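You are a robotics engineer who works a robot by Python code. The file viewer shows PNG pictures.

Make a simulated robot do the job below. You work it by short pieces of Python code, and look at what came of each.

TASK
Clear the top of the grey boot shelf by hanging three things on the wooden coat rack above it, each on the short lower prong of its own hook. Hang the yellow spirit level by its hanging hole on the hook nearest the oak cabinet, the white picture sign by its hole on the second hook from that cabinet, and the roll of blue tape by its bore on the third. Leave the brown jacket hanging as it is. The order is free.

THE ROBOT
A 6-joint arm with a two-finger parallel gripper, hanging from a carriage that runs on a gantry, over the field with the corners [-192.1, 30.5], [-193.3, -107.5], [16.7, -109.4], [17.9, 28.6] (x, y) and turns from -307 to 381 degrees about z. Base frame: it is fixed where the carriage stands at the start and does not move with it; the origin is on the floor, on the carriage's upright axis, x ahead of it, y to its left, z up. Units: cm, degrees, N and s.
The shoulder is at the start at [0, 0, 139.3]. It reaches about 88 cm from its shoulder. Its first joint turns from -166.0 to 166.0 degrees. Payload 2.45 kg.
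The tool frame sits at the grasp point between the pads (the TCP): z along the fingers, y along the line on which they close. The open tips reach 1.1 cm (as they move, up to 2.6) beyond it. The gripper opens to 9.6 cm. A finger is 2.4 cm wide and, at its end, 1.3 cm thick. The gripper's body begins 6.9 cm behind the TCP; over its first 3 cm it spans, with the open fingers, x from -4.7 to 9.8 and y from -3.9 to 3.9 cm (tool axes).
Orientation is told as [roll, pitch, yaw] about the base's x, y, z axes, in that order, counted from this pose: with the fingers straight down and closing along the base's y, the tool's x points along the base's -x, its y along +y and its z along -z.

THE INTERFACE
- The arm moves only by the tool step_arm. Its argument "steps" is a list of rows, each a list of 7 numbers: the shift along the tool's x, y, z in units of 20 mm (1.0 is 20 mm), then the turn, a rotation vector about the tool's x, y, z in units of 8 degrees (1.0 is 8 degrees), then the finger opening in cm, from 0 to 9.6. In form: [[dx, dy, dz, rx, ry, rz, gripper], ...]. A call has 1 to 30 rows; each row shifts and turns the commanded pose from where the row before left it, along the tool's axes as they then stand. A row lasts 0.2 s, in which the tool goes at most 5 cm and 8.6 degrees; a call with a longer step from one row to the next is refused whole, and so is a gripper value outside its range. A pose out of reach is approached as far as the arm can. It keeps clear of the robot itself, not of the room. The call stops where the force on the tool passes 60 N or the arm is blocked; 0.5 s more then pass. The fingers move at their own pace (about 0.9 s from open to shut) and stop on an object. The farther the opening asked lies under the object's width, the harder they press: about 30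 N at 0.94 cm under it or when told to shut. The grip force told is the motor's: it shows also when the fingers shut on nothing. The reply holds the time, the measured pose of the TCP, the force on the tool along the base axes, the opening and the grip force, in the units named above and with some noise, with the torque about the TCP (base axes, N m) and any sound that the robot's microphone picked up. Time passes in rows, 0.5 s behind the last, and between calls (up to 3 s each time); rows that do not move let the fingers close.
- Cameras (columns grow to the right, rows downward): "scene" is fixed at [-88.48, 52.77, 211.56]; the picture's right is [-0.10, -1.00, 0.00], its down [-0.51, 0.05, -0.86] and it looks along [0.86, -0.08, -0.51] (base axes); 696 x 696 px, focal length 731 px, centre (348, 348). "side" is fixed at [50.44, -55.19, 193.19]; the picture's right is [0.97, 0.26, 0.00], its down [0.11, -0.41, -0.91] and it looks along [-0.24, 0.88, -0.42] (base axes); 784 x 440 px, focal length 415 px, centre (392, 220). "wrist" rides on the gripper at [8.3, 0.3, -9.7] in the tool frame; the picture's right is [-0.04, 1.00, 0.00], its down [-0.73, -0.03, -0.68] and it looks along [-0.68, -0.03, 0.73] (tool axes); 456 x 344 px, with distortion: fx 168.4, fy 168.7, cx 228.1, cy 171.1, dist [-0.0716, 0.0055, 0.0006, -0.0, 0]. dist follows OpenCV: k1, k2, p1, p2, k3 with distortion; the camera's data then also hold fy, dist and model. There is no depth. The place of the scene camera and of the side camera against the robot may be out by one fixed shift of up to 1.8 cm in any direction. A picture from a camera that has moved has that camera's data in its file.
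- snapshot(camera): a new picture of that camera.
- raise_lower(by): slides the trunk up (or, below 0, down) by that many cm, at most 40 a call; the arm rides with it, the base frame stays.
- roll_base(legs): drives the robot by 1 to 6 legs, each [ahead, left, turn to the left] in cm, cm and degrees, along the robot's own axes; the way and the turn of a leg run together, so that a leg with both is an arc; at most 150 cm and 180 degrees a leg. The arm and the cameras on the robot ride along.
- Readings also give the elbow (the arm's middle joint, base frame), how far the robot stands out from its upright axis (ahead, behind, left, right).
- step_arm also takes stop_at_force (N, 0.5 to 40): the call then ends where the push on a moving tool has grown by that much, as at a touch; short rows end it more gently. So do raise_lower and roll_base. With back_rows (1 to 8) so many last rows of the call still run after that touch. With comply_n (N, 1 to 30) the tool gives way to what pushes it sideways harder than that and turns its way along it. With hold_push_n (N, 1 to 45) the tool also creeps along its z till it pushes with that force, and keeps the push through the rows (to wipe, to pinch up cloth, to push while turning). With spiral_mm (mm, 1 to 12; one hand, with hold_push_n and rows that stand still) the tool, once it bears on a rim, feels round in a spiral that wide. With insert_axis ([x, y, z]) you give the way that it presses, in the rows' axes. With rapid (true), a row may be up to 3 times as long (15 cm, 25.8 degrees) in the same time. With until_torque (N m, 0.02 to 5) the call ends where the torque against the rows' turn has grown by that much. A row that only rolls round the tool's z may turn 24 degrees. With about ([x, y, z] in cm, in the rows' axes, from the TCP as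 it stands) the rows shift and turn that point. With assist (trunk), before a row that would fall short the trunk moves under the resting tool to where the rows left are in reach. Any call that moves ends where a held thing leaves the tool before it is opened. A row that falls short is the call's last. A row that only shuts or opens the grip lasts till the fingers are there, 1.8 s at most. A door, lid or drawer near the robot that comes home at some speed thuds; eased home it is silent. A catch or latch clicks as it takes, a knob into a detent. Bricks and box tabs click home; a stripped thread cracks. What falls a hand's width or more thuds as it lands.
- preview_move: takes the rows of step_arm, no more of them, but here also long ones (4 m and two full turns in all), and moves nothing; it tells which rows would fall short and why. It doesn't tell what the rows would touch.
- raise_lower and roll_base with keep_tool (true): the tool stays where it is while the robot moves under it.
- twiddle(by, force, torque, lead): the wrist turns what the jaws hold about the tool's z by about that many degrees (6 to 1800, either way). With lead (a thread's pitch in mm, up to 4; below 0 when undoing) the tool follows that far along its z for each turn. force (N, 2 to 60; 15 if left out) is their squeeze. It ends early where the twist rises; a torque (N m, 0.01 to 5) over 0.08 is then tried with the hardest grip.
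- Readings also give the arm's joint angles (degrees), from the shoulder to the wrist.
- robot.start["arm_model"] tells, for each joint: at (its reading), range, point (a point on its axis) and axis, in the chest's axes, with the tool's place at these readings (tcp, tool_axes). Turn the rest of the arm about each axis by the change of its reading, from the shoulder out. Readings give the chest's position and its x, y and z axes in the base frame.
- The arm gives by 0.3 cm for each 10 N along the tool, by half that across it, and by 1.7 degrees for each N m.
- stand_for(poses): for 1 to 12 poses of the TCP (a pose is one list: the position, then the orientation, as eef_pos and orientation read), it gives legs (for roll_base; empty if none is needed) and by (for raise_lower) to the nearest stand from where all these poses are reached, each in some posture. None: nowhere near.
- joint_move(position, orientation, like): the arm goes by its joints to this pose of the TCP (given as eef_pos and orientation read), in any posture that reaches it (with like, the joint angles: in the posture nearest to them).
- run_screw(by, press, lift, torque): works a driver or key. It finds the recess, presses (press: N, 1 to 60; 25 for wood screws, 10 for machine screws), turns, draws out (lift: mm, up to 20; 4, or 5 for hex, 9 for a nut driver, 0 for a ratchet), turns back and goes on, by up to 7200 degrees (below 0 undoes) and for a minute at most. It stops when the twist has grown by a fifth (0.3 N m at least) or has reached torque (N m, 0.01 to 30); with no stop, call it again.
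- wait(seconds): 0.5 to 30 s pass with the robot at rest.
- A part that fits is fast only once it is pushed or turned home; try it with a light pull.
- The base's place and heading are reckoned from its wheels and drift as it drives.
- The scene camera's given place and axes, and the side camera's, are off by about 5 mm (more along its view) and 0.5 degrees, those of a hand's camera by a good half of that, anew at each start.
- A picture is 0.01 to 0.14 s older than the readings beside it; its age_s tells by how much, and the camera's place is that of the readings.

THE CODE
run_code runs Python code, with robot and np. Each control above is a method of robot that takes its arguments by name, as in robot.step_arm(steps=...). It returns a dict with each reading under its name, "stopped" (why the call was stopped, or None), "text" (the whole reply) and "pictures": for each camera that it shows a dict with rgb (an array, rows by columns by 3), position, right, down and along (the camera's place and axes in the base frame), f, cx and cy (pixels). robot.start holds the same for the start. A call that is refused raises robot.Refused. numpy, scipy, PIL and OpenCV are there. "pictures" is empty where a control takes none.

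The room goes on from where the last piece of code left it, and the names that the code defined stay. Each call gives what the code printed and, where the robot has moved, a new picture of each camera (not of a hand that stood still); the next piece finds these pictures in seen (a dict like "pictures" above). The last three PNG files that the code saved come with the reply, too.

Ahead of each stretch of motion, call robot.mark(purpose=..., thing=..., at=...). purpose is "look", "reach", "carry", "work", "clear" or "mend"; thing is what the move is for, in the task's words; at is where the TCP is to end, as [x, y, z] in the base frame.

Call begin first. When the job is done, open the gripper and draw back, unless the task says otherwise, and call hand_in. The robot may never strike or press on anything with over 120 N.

Request:
begin()

```text
The code runs in /workdir/runs/start0.
t: 0.0
eef_pos: [59.86, 0.77, 108.65]
orientation: [0.0, 0.0, 0.1]
force: [-0.1, 0.4, 0.2]
torque: [-0.01, 0.0, 0.03]
gripper_width: 9.58
grasp_force: 0.0
joint angles: [-0.8, 53.9, 0.0, 60.8, 0.0, -114.7, 0.8]
elbow: [30.62, 0.41, 121.36]
trunk travel left (down, up): [-58.7, 1.5]
robot x, y, heading: [-0.19, -0.0, 0.0]
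stands out: [64.6, 9.4, 10.8, 9.4]
chest position: [-0.01, 0.06, 139.39]
chest axes: [[1.0, 0.0, 0.0], [0.0, 1.0, 0.0], [0.0, 0.0, 1.0]]
at 0 s; pictures: scene, wrist, side
```

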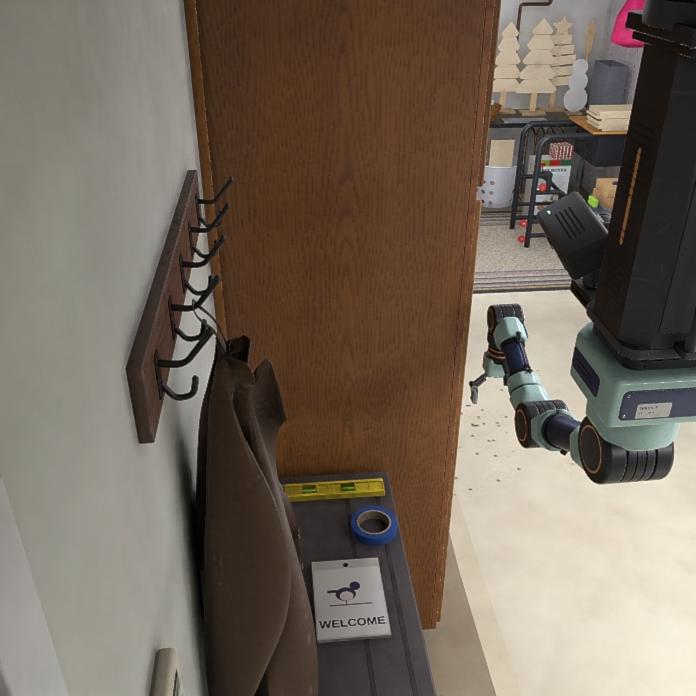

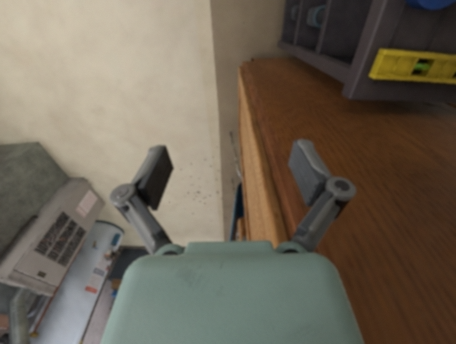

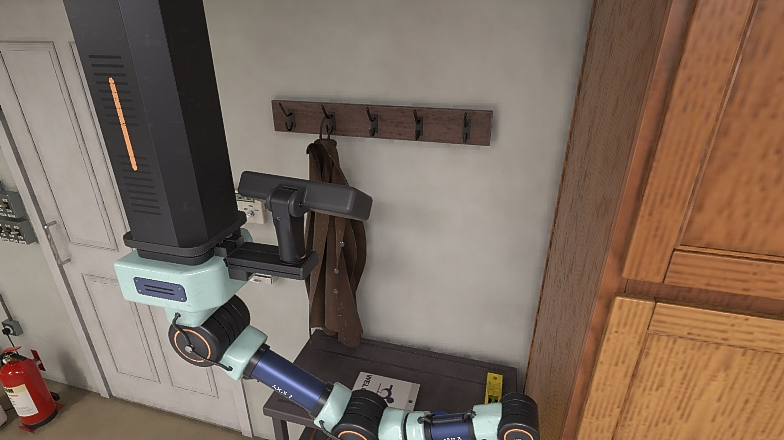

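```python
import pprint, cv2
from PIL import Image
s=robot.start
for k,v in s.items():
    if k!='pictures': print(k, v)
for k,p in s['pictures'].items():
    print(k,{a:b for a,b in p.items() if a!='rgb'})
def crop(p,box,sc,name):
    im=Image.fromarray(p['rgb']).crop(box)
    im=im.resize((im.width*sc,im.height*sc),Image.BICUBIC); im.save(name)
P=s['pictures']
crop(P['scene'],(110,150,290,450),4,'a.png')
crop(P['scene'],(260,450,450,696),5,'b.png')
crop(P['side'],(260,80,510,170),5,'c.png')
```

```text
stopped None
text t: 0.0
eef_pos: [59.86, 0.77, 108.65]
orientation: [0.0, 0.0, 0.1]
force: [-0.1, 0.4, 0.2]
torque: [-0.01, 0.0, 0.03]
gripper_width: 9.58
grasp_force: 0.0
joint angles: [-0.8, 53.9, 0.0, 60.8, 0.0, -114.7, 0.8]
elbow: [30.62, 0.41, 121.36]
trunk travel left (down, up): [-58.7, 1.5]
robot x, y, heading: [-0.19, -0.0, 0.0]
stands out: [64.6, 9.4, 10.8, 9.4]
chest position: [-0.01, 0.06, 139.39]
chest axes: [[1.0, 0.0, 0.0], [0.0, 1.0, 0.0], [0.0, 0.0, 1.0]]
t 0.0
eef_pos [59.86, 0.77, 108.65]
orientation [0.0, 0.0, 0.1]
force [-0.1, 0.4, 0.2]
torque [-0.01, 0.0, 0.03]
gripper_width 9.58
grasp_force 0.0
joint angles [-0.8, 53.9, 0.0, 60.8, 0.0, -114.7, 0.8]
elbow [30.62, 0.41, 121.36]
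trunk travel left (down, up) [-58.7, 1.5]
robot x, y, heading [-0.19, -0.0, 0.0]
stands out [64.6, 9.4, 10.8, 9.4]
chest position [-0.01, 0.06, 139.39]
chest axes [[1.0, 0.0, 0.0], [0.0, 1.0, 0.0], [0.0, 0.0, 1.0]]
arm_model {'at': [-0.79, 53.89, 0.0, 60.77, 0.0, -114.65, 0.79], 'range': [[-164.0, 164.0], [-66.0, 124.0], [0.0, 0.0], [2.0, 147.0], [-164.0, 164.0], [-115.0, 55.0], [-172.0, 172.0]], 'point': [[0.0, 0.0, 10.09], [0.0, 0.0, 0.0], [8.58, 0.12, -6.26], [30.74, 0.42, -17.92], [41.11, 0.56, -17.17], [59.89, 0.82, -8.54], [59.89, 0.82, -15.54]], 'axis': [[0.0, 0.0, -1.0], [0.0137, -0.9999, 0.0], [0.0, 0.0, 0.0], [0.0137, -0.9999, 0.0], [0.9087, 0.0125, 0.4173], [0.0137, -0.9999, 0.0], [0.0002, 0.0, -1.0]], 'slides': [False, False, False, False, False, False, False], 'tcp': [59.89, 0.82, -30.7], 'tool_axes': [[-1.0, 0.0, -0.0002], [0.0, 1.0, 0.0], [0.0002, 0.0, -1.0]]}
scene {'position': array([-88.48,  52.77, 211.56]), 'right': array([-0.0974, -0.9952,  0.    ]), 'down': array([-0.5091,  0.0498, -0.8593]), 'along': array([ 0.8552, -0.0837, -0.5116]), 'f': 730.9, 'cx': 348.0, 'cy': 348.0, 'age_s': 0.042}
wrist {'position': array([ 51.67,   1.21, 118.47]), 'right': array([ 4.100e-02,  9.992e-01, -5.000e-04]), 'down': array([ 0.7336, -0.0298,  0.679 ]), 'along': array([ 0.6783, -0.0281, -0.7342]), 'f': 168.4, 'cx': 228.1, 'cy': 171.1, 'fy': 168.7, 'dist': array([-0.0716,  0.0055,  0.0006, -0.    ,  0.    ]), 'model': 'radial', 'age_s': 0.024}
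side {'position': array([ 50.44, -55.19, 193.19]), 'right': array([0.9655, 0.2606, 0.    ]), 'down': array([ 0.11  , -0.4074, -0.9066]), 'along': array([-0.2363,  0.8753, -0.4219]), 'f': 415.3, 'cx': 392.0, 'cy': 220.0, 'age_s': 0.028}
at 0 s; pictures: a.png, b.png, c.png
```

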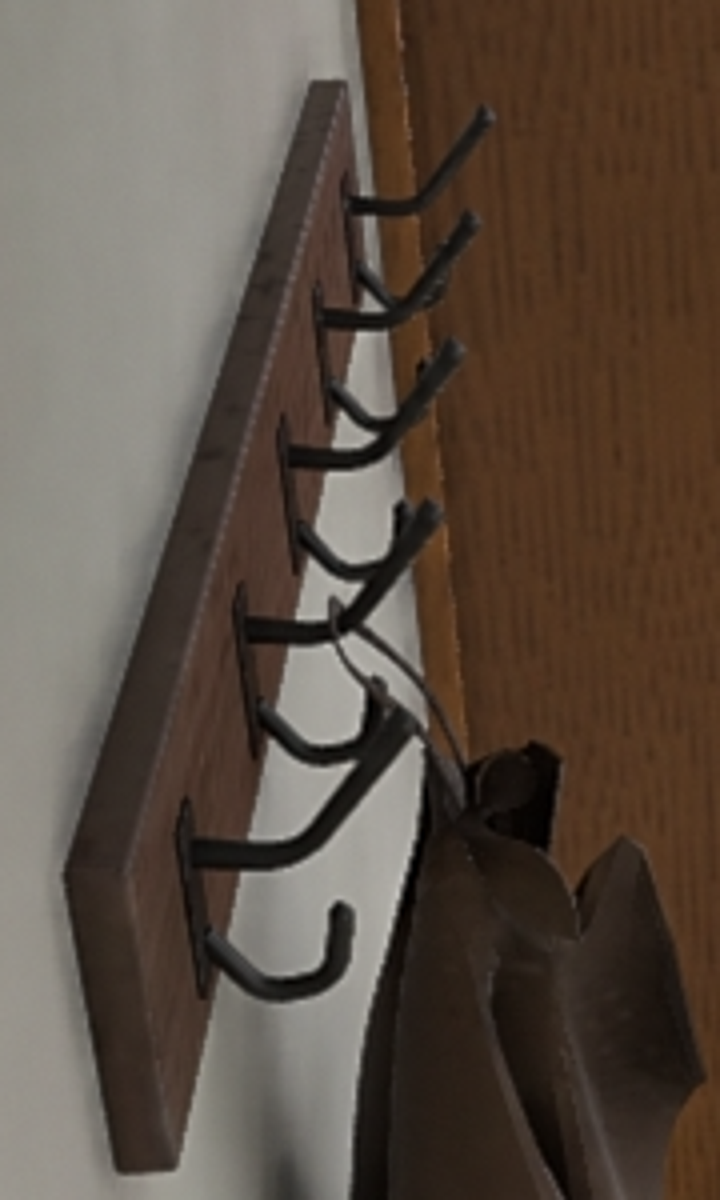

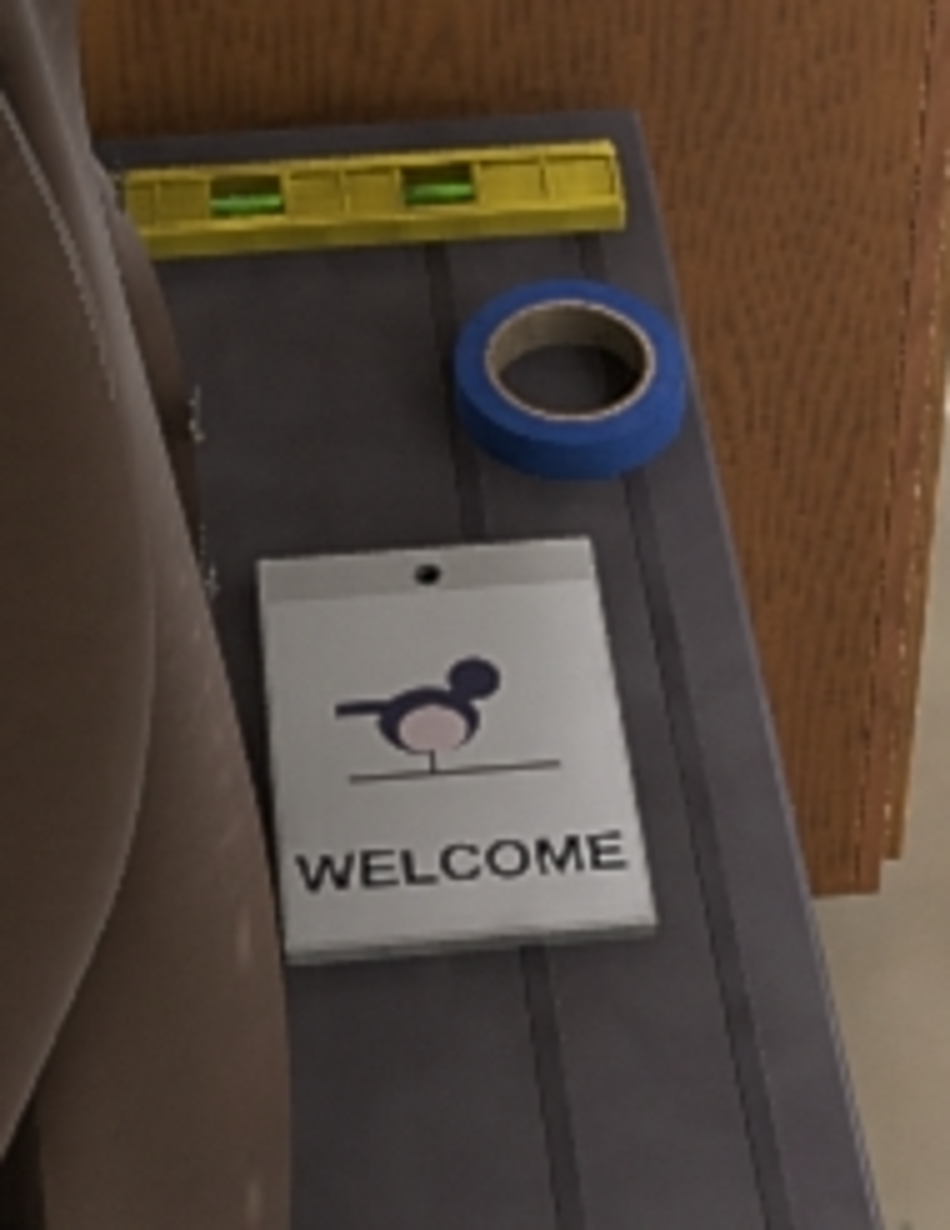

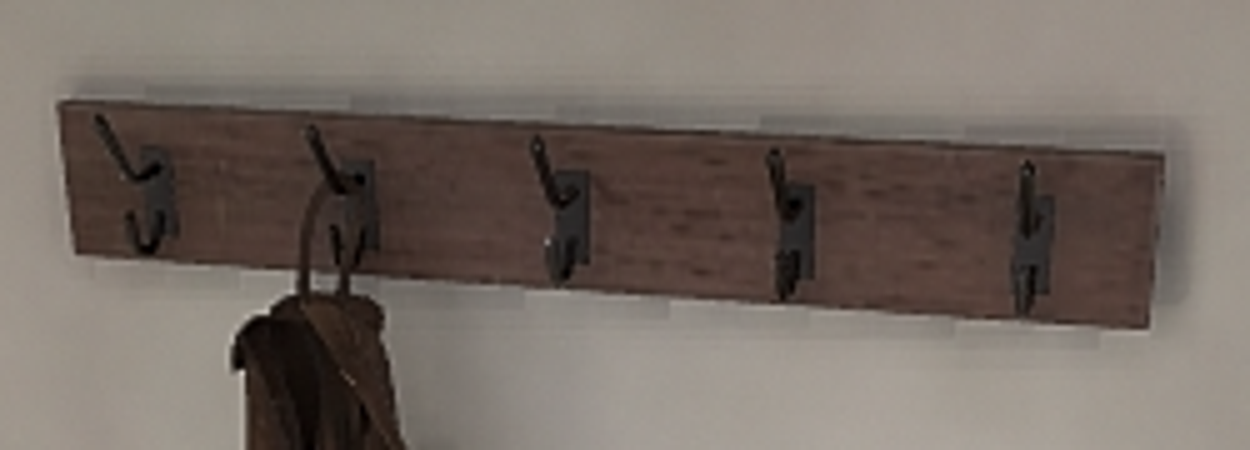

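```python
from scipy.spatial.transform import Rotation as Rot
from scipy.optimize import least_squares
np.set_printoptions(precision=2,suppress=True,linewidth=160)
def snap(cam,n=1):
    ims=[]
    for i in range(n):
        r=robot.snapshot(camera=cam); p=r['pictures'][cam]; ims.append(p['rgb'].astype(float))
    p=dict(p); p['rgb']=np.clip(np.mean(ims,0)+.5,0,255).astype(np.uint8); p['flt']=np.mean(ims,0); return p
def ray(p,uv):
    u,v=uv
    if 'dist' in p:
        K=np.array([[p['f'],0,p['cx']],[0,p['fy'],p['cy']],[0,0,1]])
        x,y=cv2.undistortPointsIter(np.array([[[u,v]]],float),K,np.array(p['dist'],float),None,None,(3,100,1e-9))[0,0]
    else: x,y=(u-p['cx'])/p['f'],(v-p['cy'])/p['f']
    d=np.array(p['along'])+x*np.array(p['right'])+y*np.array(p['down'])
    return np.array(p['position'],float),d/np.linalg.norm(d)
def proj(p,X):
    X=np.atleast_2d(np.array(X,float))-p['position']
    c=np.stack([X@p['right'],X@p['down'],X@p['along']],1)
    x,y=c[:,0]/c[:,2],c[:,1]/c[:,2]
    if 'dist' in p:
        k1,k2,p1,p2,k3=p['dist']; r2=x*x+y*y; g=1+k1*r2+k2*r2**2+k3*r2**3
        x,y=x*g+2*p1*x*y+p2*(r2+2*x*x),y*g+p1*(r2+2*y*y)+2*p2*x*y
    return np.stack([p['cx']+p['f']*x,p['cy']+p.get('fy',p['f'])*y],1)
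def tri(*obs):
    A=np.zeros((3,3));b=np.zeros(3);R=[]
    for p,uv in obs:
        o,d=ray(p,uv);M=np.eye(3)-np.outer(d,d);A+=M;b+=M@o;R.append((o,M))
    X=np.linalg.solve(A,b)
    return X,np.array([np.linalg.norm(M@(X-o)) for o,M in R])
def onp(p,uv,ax,val):
    o,d=ray(p,uv);return o+d*(val-o[ax])/d[ax]
def crop(p,box,sc,name,gain=1,gam=1,pts=None,grid=10):
    a=p.get('flt',p['rgb']).astype(np.float32)[box[1]:box[3],box[0]:box[2]]
    a=cv2.resize(a,None,fx=sc,fy=sc,interpolation=cv2.INTER_CUBIC)
    a=np.ascontiguousarray((np.clip(a*gain/255,0,1)**gam*255).astype(np.uint8))
    if grid:
        for u in range(-(-box[0]//grid)*grid,box[2],grid):
            x=int((u-box[0]+.5)*sc);cv2.line(a,(x,0),(x,7),(0,255,255),1);cv2.putText(a,str(u),(x-11,19),0,.36,(0,255,255),1)
        for v in range(-(-box[1]//grid)*grid,box[3],grid):
            y=int((v-box[1]+.5)*sc);cv2.line(a,(0,y),(7,y),(0,255,255),1);cv2.putText(a,str(v),(9,y+4),0,.36,(0,255,255),1)
    if pts is not None:
        for u,v in pts: cv2.circle(a,(int((u-box[0]+.5)*sc),int((v-box[1]+.5)*sc)),2,(255,0,0),-1)
    if name: Image.fromarray(a).save(name)
    return a
S0=snap('scene',8);D0=snap('side',8);W0=snap('wrist',8)
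ca=lambda x,y:(110+x/4-.5,150+y/4-.5)
cc=lambda x,y:(260+x/5-.5,80+y/5-.5)
for n,a,c in [('up1',(486,112),(1028,166)),('up2',(472,218),(774,153)),('up3',(455,347),(537,141)),('up4',(433,508),(311,130)),('up5',(404,717),(100,119)),
 ('lo5',(342,908),(131,214)),('lo4',(376,683),(335,229)),('lo3',(403,506),(549,243)),('lo2',(424,364),(781,256)),
 ('boardTL',(126,877),(60,103)),('boardBL',(177,1170),(76,253)),('boardTR',(345,82),(1163,158))]:
    print(n,*tri((S0,ca(*a)),(D0,cc(*c))))
crop(D0,(250,320,550,440),4,'a.png',gam=.7,grid=20)
crop(W0,(270,0,456,120),6,'b.png',gam=.7,grid=20)
crop(S0,(145,310,225,410),10,'c.png',gam=.6)
```

```text
up1 [ 39.61  61.11 171.61] [0.32 0.32]
up2 [ 25.44  61.1  171.7 ] [0.27 0.27]
up3 [ 11.44  61.09 171.78] [0.22 0.22]
up4 [ -2.62  61.07 171.89] [0.12 0.12]
up5 [-16.5   61.09 171.97] [0.08 0.08]
lo5 [-16.43  63.46 165.75] [0.08 0.08]
lo4 [ -2.55  63.48 165.58] [0.07 0.07]
lo3 [ 11.3   63.48 165.51] [0.07 0.07]
lo2 [ 25.48  63.57 165.44] [0.19 0.19]
boardTL [-23.22  67.83 171.52] [0.22 0.22]
boardBL [-23.26  67.78 161.92] [0.1 0.1]
boardTR [ 46.52  67.88 171.12] [0.39 0.39]
at 0 s; pictures: a.png, b.png, c.png
```

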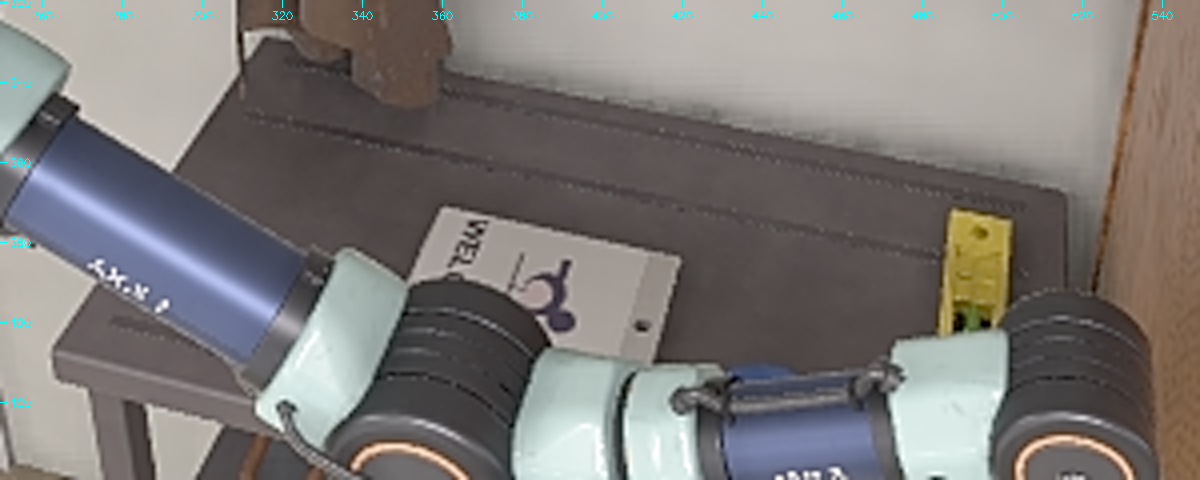

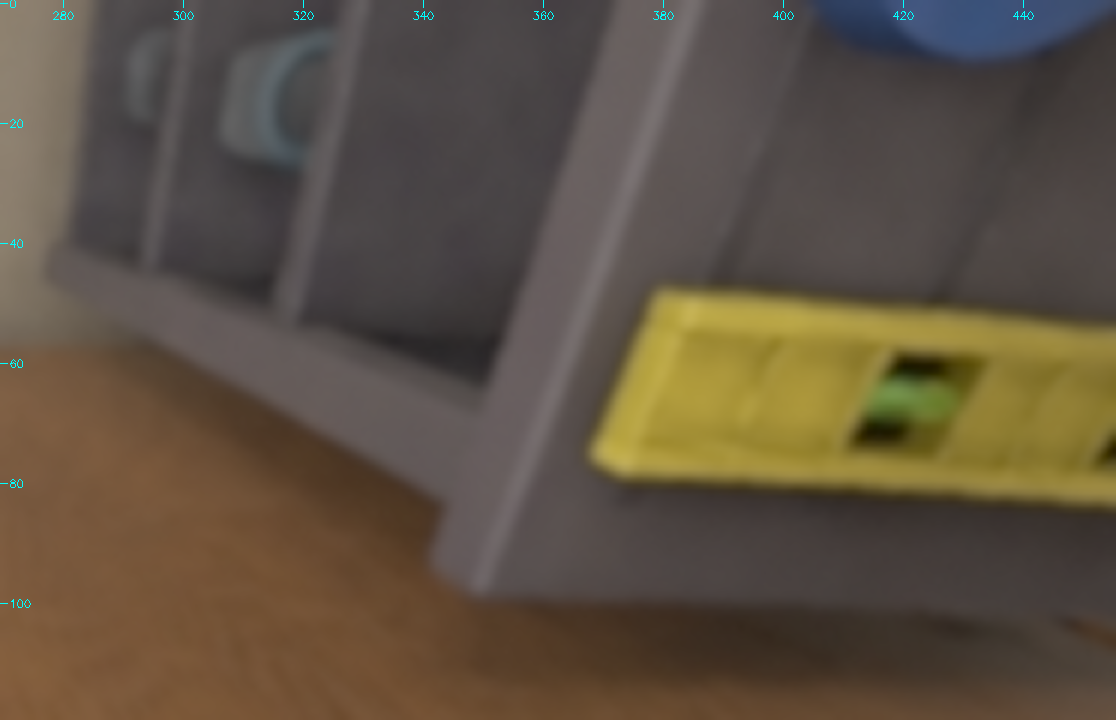

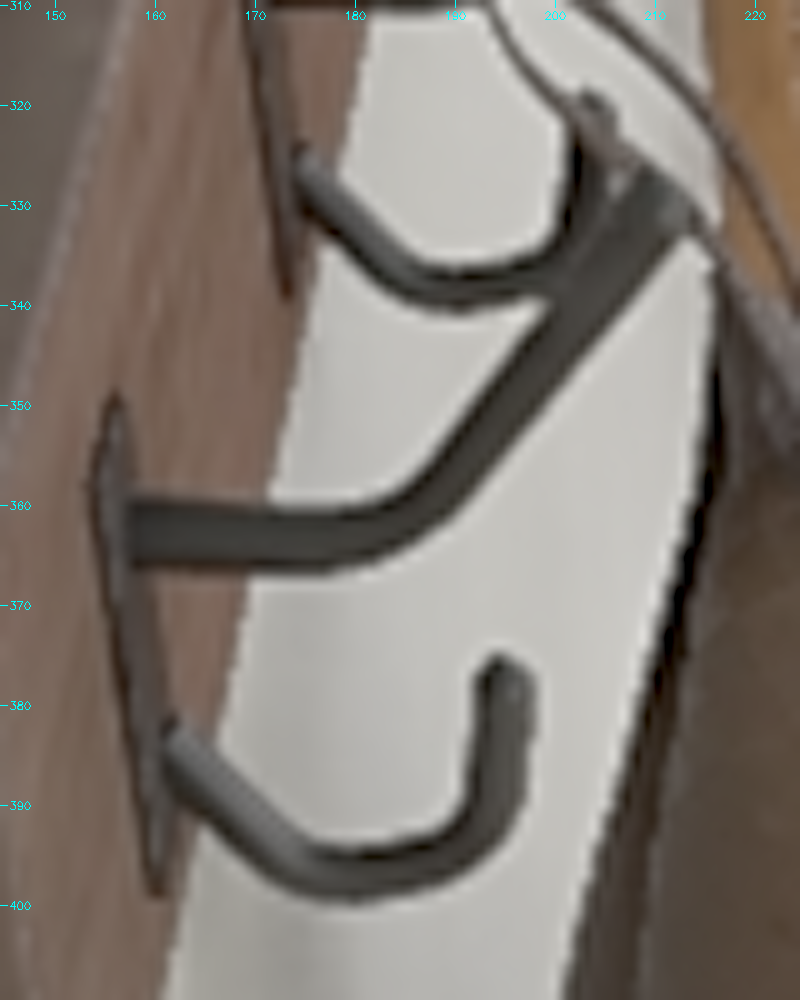

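```python
lo=[(162,384),(167,389),(173,394.7),(176,396.3),(180,396.9),(185,396.3),(190,394.5),(193,391.5),(194.2,387),(195,381),(195,378),(195,374.8)]
for uv in lo: print('lo',uv,onp(S0,uv,0,-16.45))
for uv in [(157.5,362.5),(170,363.4),(180,363.4),(185,361.5),(189,358),(200,344),(211,329.5)]: print('up',uv,onp(S0,uv,0,-16.45))
print(onp(S0,(191.5,383),0,-16.45),onp(S0,(198,383),0,-16.45))
crop(S0,(275,465,405,555),9,'a.png',gam=.7)
crop(S0,(300,550,405,650),9,'b.png',gam=.8)
crop(D0,(470,360,520,410),16,'c.png',gam=.8)
```

```text
lo (162, 384) [-16.45  67.26 164.89]
lo (167, 389) [-16.45  66.79 164.16]
lo (173, 394.7) [-16.45  66.2  163.33]
lo (176, 396.3) [-16.45  65.89 163.08]
lo (180, 396.9) [-16.45  65.44 162.96]
lo (185, 396.3) [-16.45  64.86 163.01]
lo (190, 394.5) [-16.45  64.26 163.22]
lo (193, 391.5) [-16.45  63.87 163.62]
lo (194.2, 387) [-16.45  63.67 164.24]
lo (195, 381) [-16.45  63.49 165.06]
lo (195, 378) [-16.45  63.45 165.47]
lo (195, 374.8) [-16.45  63.4  165.91]
up (157.5, 362.5) [-16.45  67.39 167.82]
up (170, 363.4) [-16.45  66.02 167.61]
up (180, 363.4) [-16.45  64.91 167.55]
up (185, 361.5) [-16.45  64.32 167.76]
up (189, 358) [-16.45  63.83 168.2 ]
up (200, 344) [-16.45  62.42 169.96]
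up (211, 329.5) [-16.45  61.03 171.75]
[-16.45  63.91 164.81] [-16.45  63.18 164.76]
at 0 s; pictures: a.png, b.png, c.png
```

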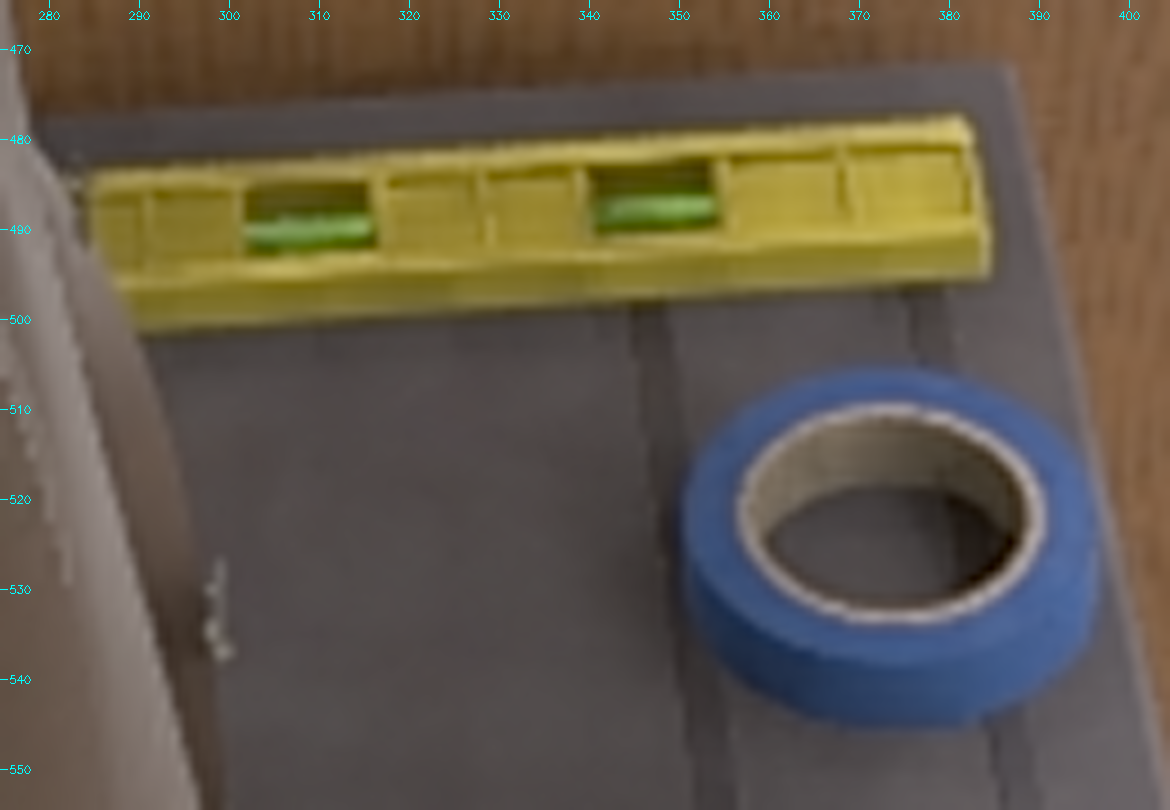

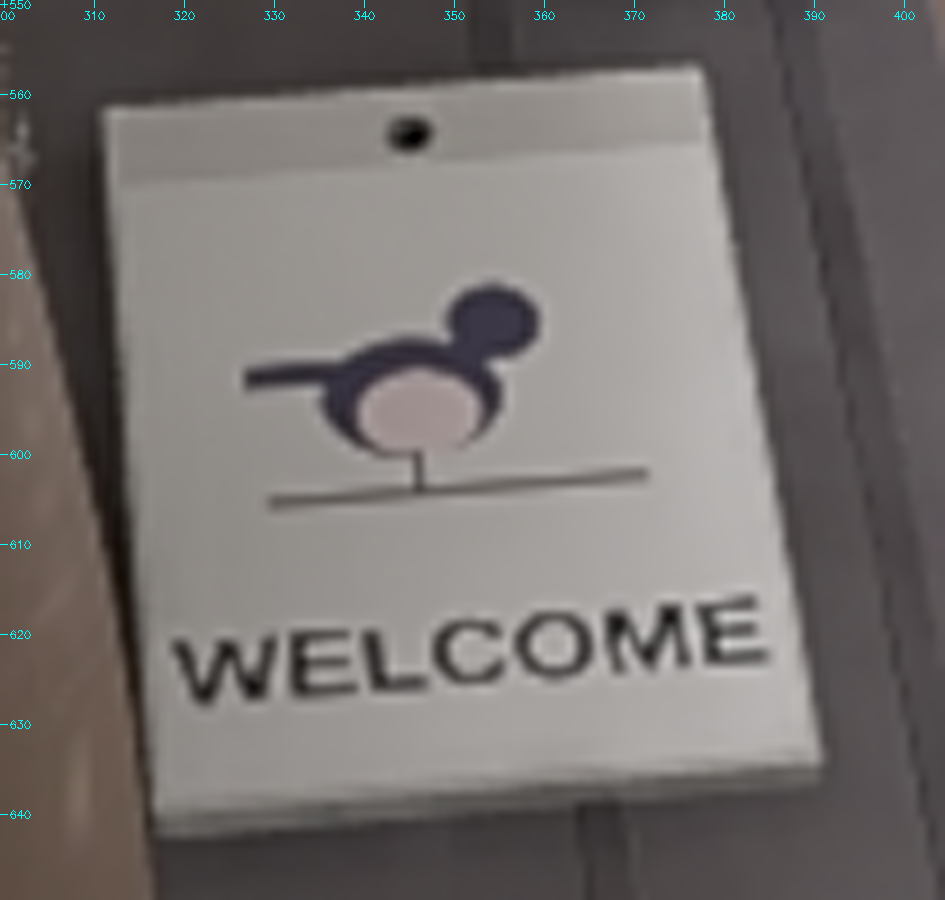

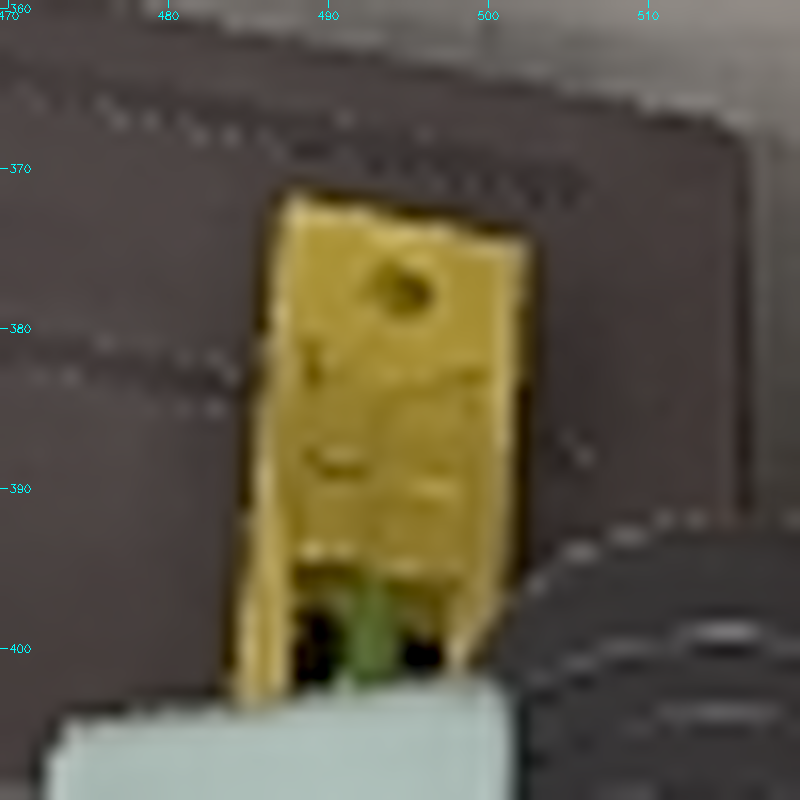

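```python
cd=lambda x,y:(250+x/4-.5,320+y/4-.5)
print('signhole',*tri((S0,(345.1,564.3)),(D0,cd(642,326))))
print('sign TL',*tri((S0,(311,561.5)),(D0,cd(682,257))))
print('sign BL',*tri((S0,(316.7,639.7)),(D0,cd(443,206))))
print('lvl corner',*tri((S0,(382,477.7)),(W0,(373.5,79))))
print('lvl corner',*tri((S0,(384.5,490)),(W0,(384,48))))
print('shelf corner',*tri((S0,(387,471.7)),(W0,(349.5,99))))
print('lvl win',*tri((S0,(301.5,492.8)),(D0,(487.8,394.5))))
zs=tri((S0,(345.1,564.3)),(D0,cd(642,326)))[0][2]
for uv in [(311,561.5),(377.5,557),(391,633.8),(316.7,639.7),(345.1,564.3),(342.5,564.5),(347.7,564.1)]: print('sign',onp(S0,uv,2,zs))
for uv in [(350.5,523),(396.2,520),(357,522.5),(390,520.5),(372,505.3),(375,538.3),(372.5,510),(374.5,533)]: print('tape',onp(S0,uv,2,zs+1.5))
for uv in [(382,477.7),(384.5,490),(285,483.5),(288,496)]: print('lvl',onp(S0,uv,2,zs+1))
for uv in [(487.2,371.8),(502.7,374.3),(494.3,377.5)]: print('lvl',onp(D0,uv,2,zs+1))
for uv in [cd(1066,190),cd(268,38),cd(53,352)]: print('shelf',onp(D0,uv,2,zs-1))
print('cab',onp(S0,(436,628),2,0),onp(W0,(251,58),2,0))
```

```text
signhole [30.6  41.62 81.92] [0.23 0.23]
sign TL [32.27 49.48 81.96] [0.15 0.15]
sign BL [10.65 49.43 82.24] [0.19 0.19]
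lvl corner [59.93 29.59 82.75] [0.73 0.73]
lvl corner [54.71 29.47 82.69] [0.4 0.4]
shelf corner [64.73 27.53 80.67] [0.8 0.8]
lvl win [55.12 50.59 82.47] [0.32 0.32]
sign [32.46 49.58 81.92]
sign [32.32 34.   81.92]
sign [10.99 33.99 81.92]
sign [11.07 49.55 81.92]
sign [30.84 41.77 81.92]
sign [30.83 42.37 81.92]
sign [30.84 41.16 81.92]
tape [42.45 39.34 83.42]
tape [42.38 28.07 83.42]
tape [42.46 37.74 83.42]
tape [42.36 29.61 83.42]
tape [48.1  33.33 83.42]
tape [36.82 34.04 83.42]
tape [46.42 33.42 83.42]
tape [38.55 33.93 83.42]
lvl [58.8  29.3  82.92]
lvl [53.97 29.31 82.92]
lvl [59.01 54.94 82.92]
lvl [54.14 54.29 82.92]
lvl [54.13 59.88 82.92]
lvl [59.44 60.11 82.92]
lvl [56.67 57.85 82.92]
shelf [64.18 67.07 80.92]
shelf [-14.72  67.48  80.92]
shelf [-15.35  27.23  80.92]
cab [74.68  6.36  0.  ] [68.75 14.32  0.  ]
at 0 s; pictures: none, as the robot has not moved
```

```python
from scipy.ndimage import map_coordinates
S0=snap('scene',24)
g=S0['flt'].mean(2)
print(g[356:372,175].round()); print(g[384,187:203].round()); print(g[391:404,181].round()); print(g[370:382,195].round())
crop(S0,(160,170,245,300),9,'a.png',gam=.5)
crop(S0,(150,260,235,345),12,'b.png',gam=.5)
crop(D0,(272,96,345,140),14,'c.png',gam=.55)
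```

```text
[142. 142. 144. 152.  88.  27.  20.  24.  25.  26.  17.  57. 144. 134. 130. 131.]
[154. 154. 157. 162. 112.  37.  21.  29.  35.  37.  61. 139. 165. 161. 160. 161.]
[139. 143. 153.  63.   7.  20.  27.  28.  31.  83. 145. 141. 137.]
[161. 161. 161. 164. 169.  92.  36.  29.  32.  36.  33.  33.]
at 0 s; pictures: a.png, b.png, c.png
```

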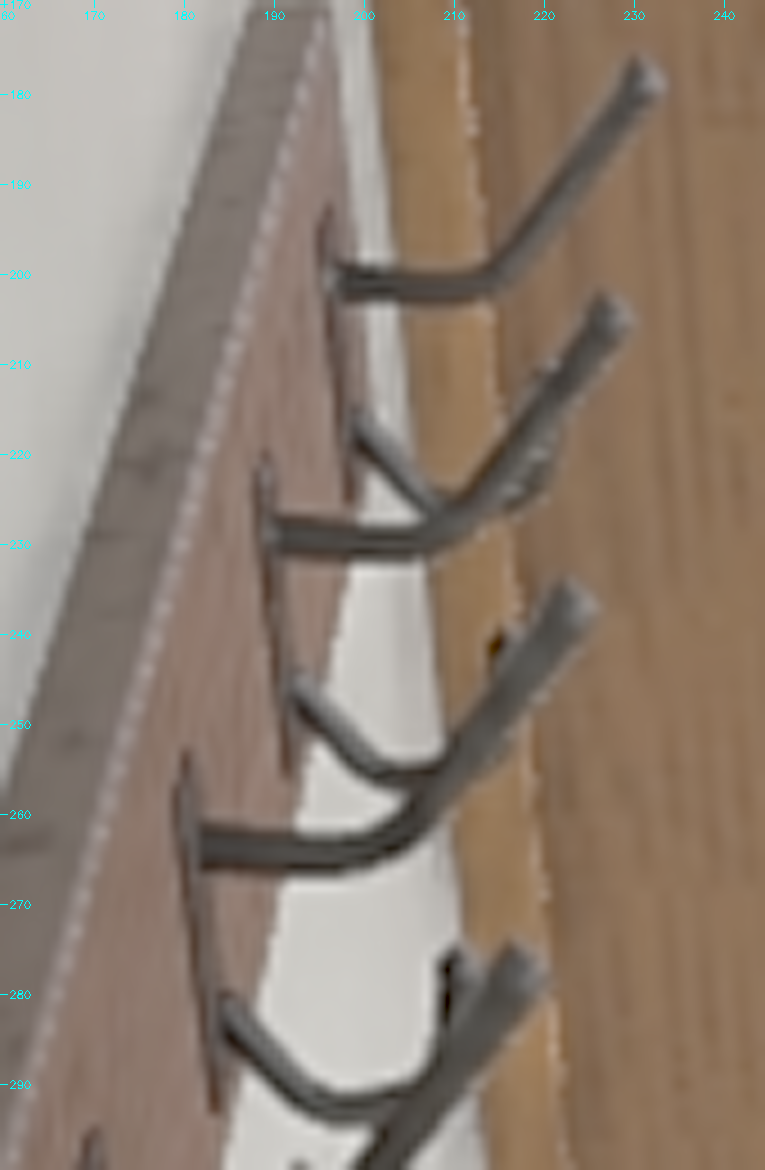

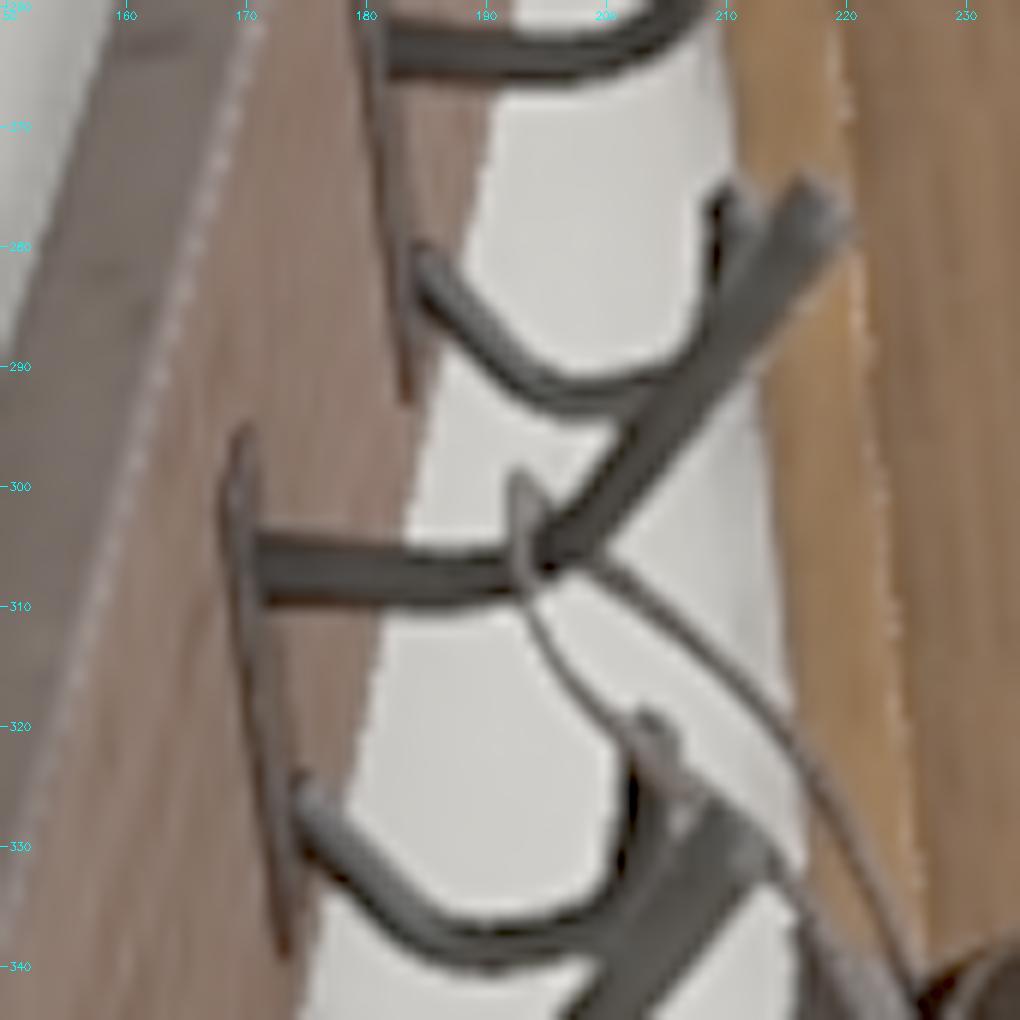

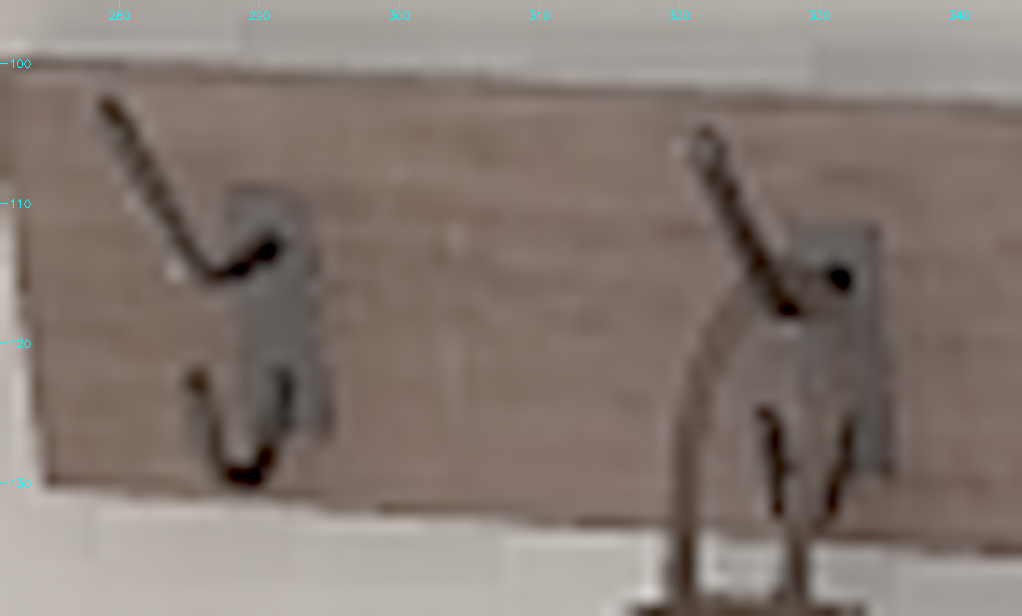

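```python
import matplotlib; matplotlib.use('Agg')
```

```text
Traceback (most recent call last):
  File "code6", line 2, in <module>
    import matplotlib; matplotlib.use('Agg')
    ^^^^^^^^^^^^^^^^^
ModuleNotFoundError: No module named 'matplotlib'
at 0 s; pictures: none, as the robot has not moved
```

```python
def centre(uv,t,g=g,L=6):
    t=np.array(t,float);t/=np.linalg.norm(t);n=np.array([-t[1],t[0]])
    s=np.arange(-L,L+.01,.05);P=np.array(uv)+s[:,None]*n
    v=map_coordinates(g,[P[:,1],P[:,0]],order=1);m=len(s)//2
    dark=np.median(v[m-25:m+25])
    a=m
    while a>0 and v[a]<(dark+v[0])/2:a-=1
    b=m
    while b<len(s)-1 and v[b]<(dark+v[-1])/2:b+=1
    return (P[a]+P[b])/2,s[b]-s[a]
def trace(poly):
    poly=np.array(poly,float);d=np.r_[0,np.cumsum(np.linalg.norm(np.diff(poly,axis=0),axis=1))];out=[]
    f=lambda s:np.array([np.interp(s,d,poly[:,0]),np.interp(s,d,poly[:,1])])
    for s in np.arange(0,d[-1],2.):
        c,w=centre(f(s),f(s+2)-f(s-2));X=onp(S0,c,0,-16.45);out.append([*c,w,X[1],X[2]])
    return np.array(out)
LO=trace([(170,392),(173,394.7),(176,396.3),(180,396.9),(185,396.3),(190,394.5),(193,391.5),(194.2,387),(195,381),(195,377)])
UP=trace([(172,363.4),(180,363.4),(185,361.5),(189,358),(200,344)])
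print(LO);print(UP)
tip=onp(S0,(195,378.2),0,-16.45);print(tip,np.linalg.norm(UP[:,3:]-tip[1:],axis=1))
print((tip-S0['position'])@S0['along']/731)
```

```text
[[169.55 392.5    6.45  66.56 163.66]
 [171.07 393.8    6.25  66.41 163.47]
 [172.66 395.13   6.5   66.25 163.27]
 [174.51 396.1    6.15  66.05 163.12]
 [176.5  396.6    6.15  65.84 163.03]
 [178.51 396.88   6.1   65.61 162.98]
 [180.52 396.96   6.25  65.38 162.95]
 [182.5  396.62   5.85  65.15 162.98]
 [184.48 396.31   5.9   64.92 163.01]
 [186.39 395.77   5.85  64.69 163.07]
 [188.33 395.26   5.7   64.46 163.13]
 [190.08 394.32   5.55  64.25 163.25]
 [191.59 393.02   5.65  64.06 163.42]
 [192.82 391.48   6.    63.89 163.63]
 [193.59 389.67   6.1   63.78 163.87]
 [193.99 387.7    6.65  63.7  164.14]
 [194.17 385.71   6.4   63.65 164.42]
 [194.43 383.73   6.1   63.59 164.69]
 [194.87 381.77   6.45  63.51 164.96]
 [194.88 379.78   6.45  63.49 165.23]
 [194.8  377.78   6.2   63.46 165.5 ]]
[[172.   363.6    7.3   65.8  167.57]
 [174.   363.67   7.25  65.58 167.55]
 [176.   363.67   7.25  65.36 167.54]
 [178.   363.45   7.    65.13 167.55]
 [179.94 363.06   6.7   64.91 167.59]
 [181.83 362.57   6.35  64.69 167.64]
 [183.69 361.87   6.05  64.48 167.72]
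 [185.39 360.93   5.85  64.27 167.84]
 [187.04 359.81   5.95  64.07 167.97]
 [188.52 358.45   5.95  63.89 168.14]
 [189.86 356.98   6.    63.72 168.33]
 [191.04 355.36   6.05  63.56 168.54]
 [192.28 353.79   6.15  63.4  168.73]
 [193.51 352.22   6.25  63.25 168.93]
 [194.77 350.66   6.3   63.08 169.13]
 [196.06 349.13   6.45  62.92 169.32]
 [197.24 347.51   6.4   62.77 169.52]
 [198.46 345.93   6.75  62.61 169.72]
 [199.75 344.4    6.3   62.45 169.91]]
[-16.45  63.45 165.44] [3.17 3.   2.83 2.7  2.6  2.53 2.5  2.53 2.61 2.73 2.9  3.09 3.29 3.49 3.7  3.91 4.13 4.36 4.58]
0.11531996073328424
at 0 s; pictures: none, as the robot has not moved
```

```python
AM=s['arm_model'];Q0=np.array(AM['at']);PT=np.array(AM['point']);AX=np.array(AM['axis']);RG=np.array(AM['range'])
IDX=[0,1,3,4,5,6];R0=np.diag([-1.,1,-1])
def rv(v,deg=None):
    v=np.array(v,float)
    if deg is not None: v=v/np.linalg.norm(v)*np.radians(deg)
    return cv2.Rodrigues(v)[0]
def lg(R): return Rot.from_matrix(R).as_rotvec()
Rx=lambda a:rv([1,0,0],a);Ry=lambda a:rv([0,1,0],a);Rz=lambda a:rv([0,0,1],a)
def o2R(o): return Rot.from_euler('xyz',o,degrees=True).as_matrix()@R0
def R2o(R): return Rot.from_matrix(R@R0).as_euler('xyz',degrees=True)
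def fk(q,full=False):
    R=np.eye(3);t=np.zeros(3);ps=[];ax=[]
    for i in IDX:
        ps.append(R@PT[i]+t);ax.append(R@AX[i])
        Ri=rv(AX[i],q[i]-Q0[i]);t=R@(PT[i]-Ri@PT[i])+t;R=R@Ri
    p=R@np.array(AM['tcp'])+t;Rt=R@R0
    return (p,Rt,np.array(ps),np.array(ax)) if full else (p,Rt)
def ik(p,R,chest,q,head=0):
    H=Rz(-head);p=H@(np.array(p)-chest);R=H@R;q=np.array(q,float)
    for it in range(80):
        pp,RR,ps,ax=fk(q,True);e=np.r_[p-pp,20*lg(R@RR.T)]
        if np.linalg.norm(e)<1e-2:break
        J=np.vstack([np.cross(ax,pp-ps).T,20*ax.T]);d=np.linalg.solve(J.T@J+.5*np.eye(6),J.T@e)
        d*=min(1,.3/np.abs(d).max());q[IDX]+=np.degrees(d)
    return q,np.linalg.norm(e)
def marg(q): return np.minimum(q-RG[:,0],RG[:,1]-q)[IDX].min()
def allik(p,R,chest,head=0,tol=0):
    w=Rz(-head)@(np.array(p)-22.2*R[:,2]-chest);a=-np.degrees(np.arctan2(w[1],w[0]));out=[]
    for j1,j2 in((a,40),(a+180,-60)):
      for j5,j6 in((0,-70),(120,-70),(-120,-70),(0,40),(120,40),(-120,40)):
        q,e=ik(p,R,chest,[j1,j2,0,70,j5,j6,0],head);q=(q+180)%360-180
        if e<.05 and marg(q)>-tol and not any(np.abs(q-o).max()<2 for o in out): out.append(q)
    return out
def chain(poses,chest,head=0,tol=0):
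    res=[]
    for q in allik(*poses[0],chest,head,tol):
        qs=[q];ok=True
        for p,R in poses[1:]:
            q,e=ik(p,R,chest,q,head);qs.append(q);ok&=e<.05
        res.append((min(marg(x) for x in qs) if ok else -99,np.array(qs)))
    return sorted(res,key=lambda r:-r[0])
def frame(z,x):
    z=np.array(z,float);x=np.array(x,float);return np.stack([x,np.cross(z,x),z],1)
sd=lambda a:np.sin(np.radians(a));cs=lambda a:np.cos(np.radians(a))
def hangposes(hx,off,Rg,phis):
    return [(np.array([hx,np.interp(f,[20,80],[63.2,65]),np.interp(f,[20,80],[166.5,163])])+Rx(f)@off,Rx(f)@Rg) for f in phis]
for ch in ([0,0,140.5],[14,0,140.5],[14,-8,140.5],[5,8,140.5]):
    ch=np.array(ch,float);print('=====',ch)
    items={'tape':hangposes(11.3,[4.7,-3.8,1.5],o2R([0,0,90]),[55,70,85]),
     'level':hangposes(39.5,[0,-11,1.5],frame([0,cs(35),-sd(35)],[0,sd(35),cs(35)]),range(15,90,10))}
    for b in (0,30,45):
        for sg in(1,-1): items[f'sign{b},{sg}']=hangposes(25.4,[5.5,-11,0],Rz(90)@frame([sd(b),cs(b),0],sg*np.array([cs(b),-sd(b),0])),range(15,80,10))
    for n,ps in items.items():
        r=chain(ps,ch,tol=15)
        print(n,*( [round(r[0][0]),r[0][1][0].round(),r[0][1][-1].round()] if r else [None]))
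```

```text
===== [  0.    0.  140.5]
tape 2 [ -69.   93.    0.   74.   18. -113.   -5.] [-69.  71.   0.  98.  21. -84.  -4.]
level 9 [-38.  93.   0.  64.  48. -95. 162.] [-51.  62.   0.  51. 142. -41.  63.]
sign0,1 None
sign0,-1 None
sign30,1 None
sign30,-1 None
sign45,1 -99 [ -39.   85.    0.   50.  103.  -88. -146.] [ -51.   87.    0.    0.  139. -107. -232.]
sign45,-1 -99 [-39.  85.   0.  50. 103. -88.  34.] [ -51.   87.    0.    0.  139. -107.  -52.]
===== [ 14.    0.  140.5]
tape -3 [ -87.   92.    0.   81.    2. -118.   -0.] [-87.  69.   0. 105.   3. -89.  -0.]
level -7 [ -51.   87.    0.   90.   39. -108.  178.] [-62.  47.   0.  81. 130. -23.  70.]
sign0,1 None
sign0,-1 None
sign30,1 -99 [ -49.   79.    0.   67.  104.  -90. -136.] [ -59.   82.    0.   21.  125. -103. -230.]
sign30,-1 -99 [-49.  79.   0.  67. 104. -90.  44.] [ -59.   81.    0.   21.  125. -103.  -50.]
sign45,1 -99 [ -49.   72.    0.   86.   91.  -79. -123.] [ -61.   80.    0.   17.  135.  -96. -234.]
sign45,-1 -99 [-49.  72.   0.  86.  91. -79.  57.] [-61.  80.   0.  17. 135. -96. -54.]
===== [ 14.   -8.  140.5]
tape 15 [ -88.   98.    0.   57.    2. -100.   -1.] [-88.  74.   0.  86.   2. -74.  -1.]
level 0 [-57.  90.   0.  74.  31. -97. 172.] [-66.  60.   0.  54. 150. -32.  45.]
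sign0,1 None
sign0,-1 None
sign30,1 -99 [ -54.   91.    0.   36.  100.  -91. -155.] [ -61.   78.    0.   28.  126.  -93. -228.]
sign30,-1 -99 [-54.  91.   0.  36. 100. -91.  25.] [-61.  78.   0.  28. 126. -93. -48.]
sign45,1 -99 [ -54.   78.    0.   67.   89.  -77. -137.] [ -64.   75.    0.   28.  136.  -85. -232.]
sign45,-1 -99 [-54.  78.   0.  67.  89. -77.  43.] [-64.  75.   0.  28. 136. -85. -52.]
===== [  5.    8.  140.5]
tape -15 [ -72.   90.    0.   95.   19. -130.    2.] [ -72.   68.    0.  117.   19. -100.    2.]
level -4 [ -34.   88.    0.   88.   55. -107.  176.] [-49.  45.   0.  86. 122. -30.  88.]
sign0,1 None
sign0,-1 None
sign30,1 -99 [ -37.   81.    0.   63.  114.  -98. -136.] [ -48.   93.    0.   -3.  124. -117. -236.]
sign30,-1 -99 [-37.  81.   0.  63. 114. -98.  44.] [ -48.   93.    0.   -3.  124. -117.  -56.]
sign45,1 -48 [ -35.   73.    0.   82.  104.  -85. -125.] [ -50.   72.    0.   34.  138.  -97. -220.]
sign45,-1 19 [-35.  73.   0.  82. 104. -85.  55.] [-50.  72.   0.  34. 138. -96. -40.]
at 0 s; pictures: none, as the robot has not moved
```

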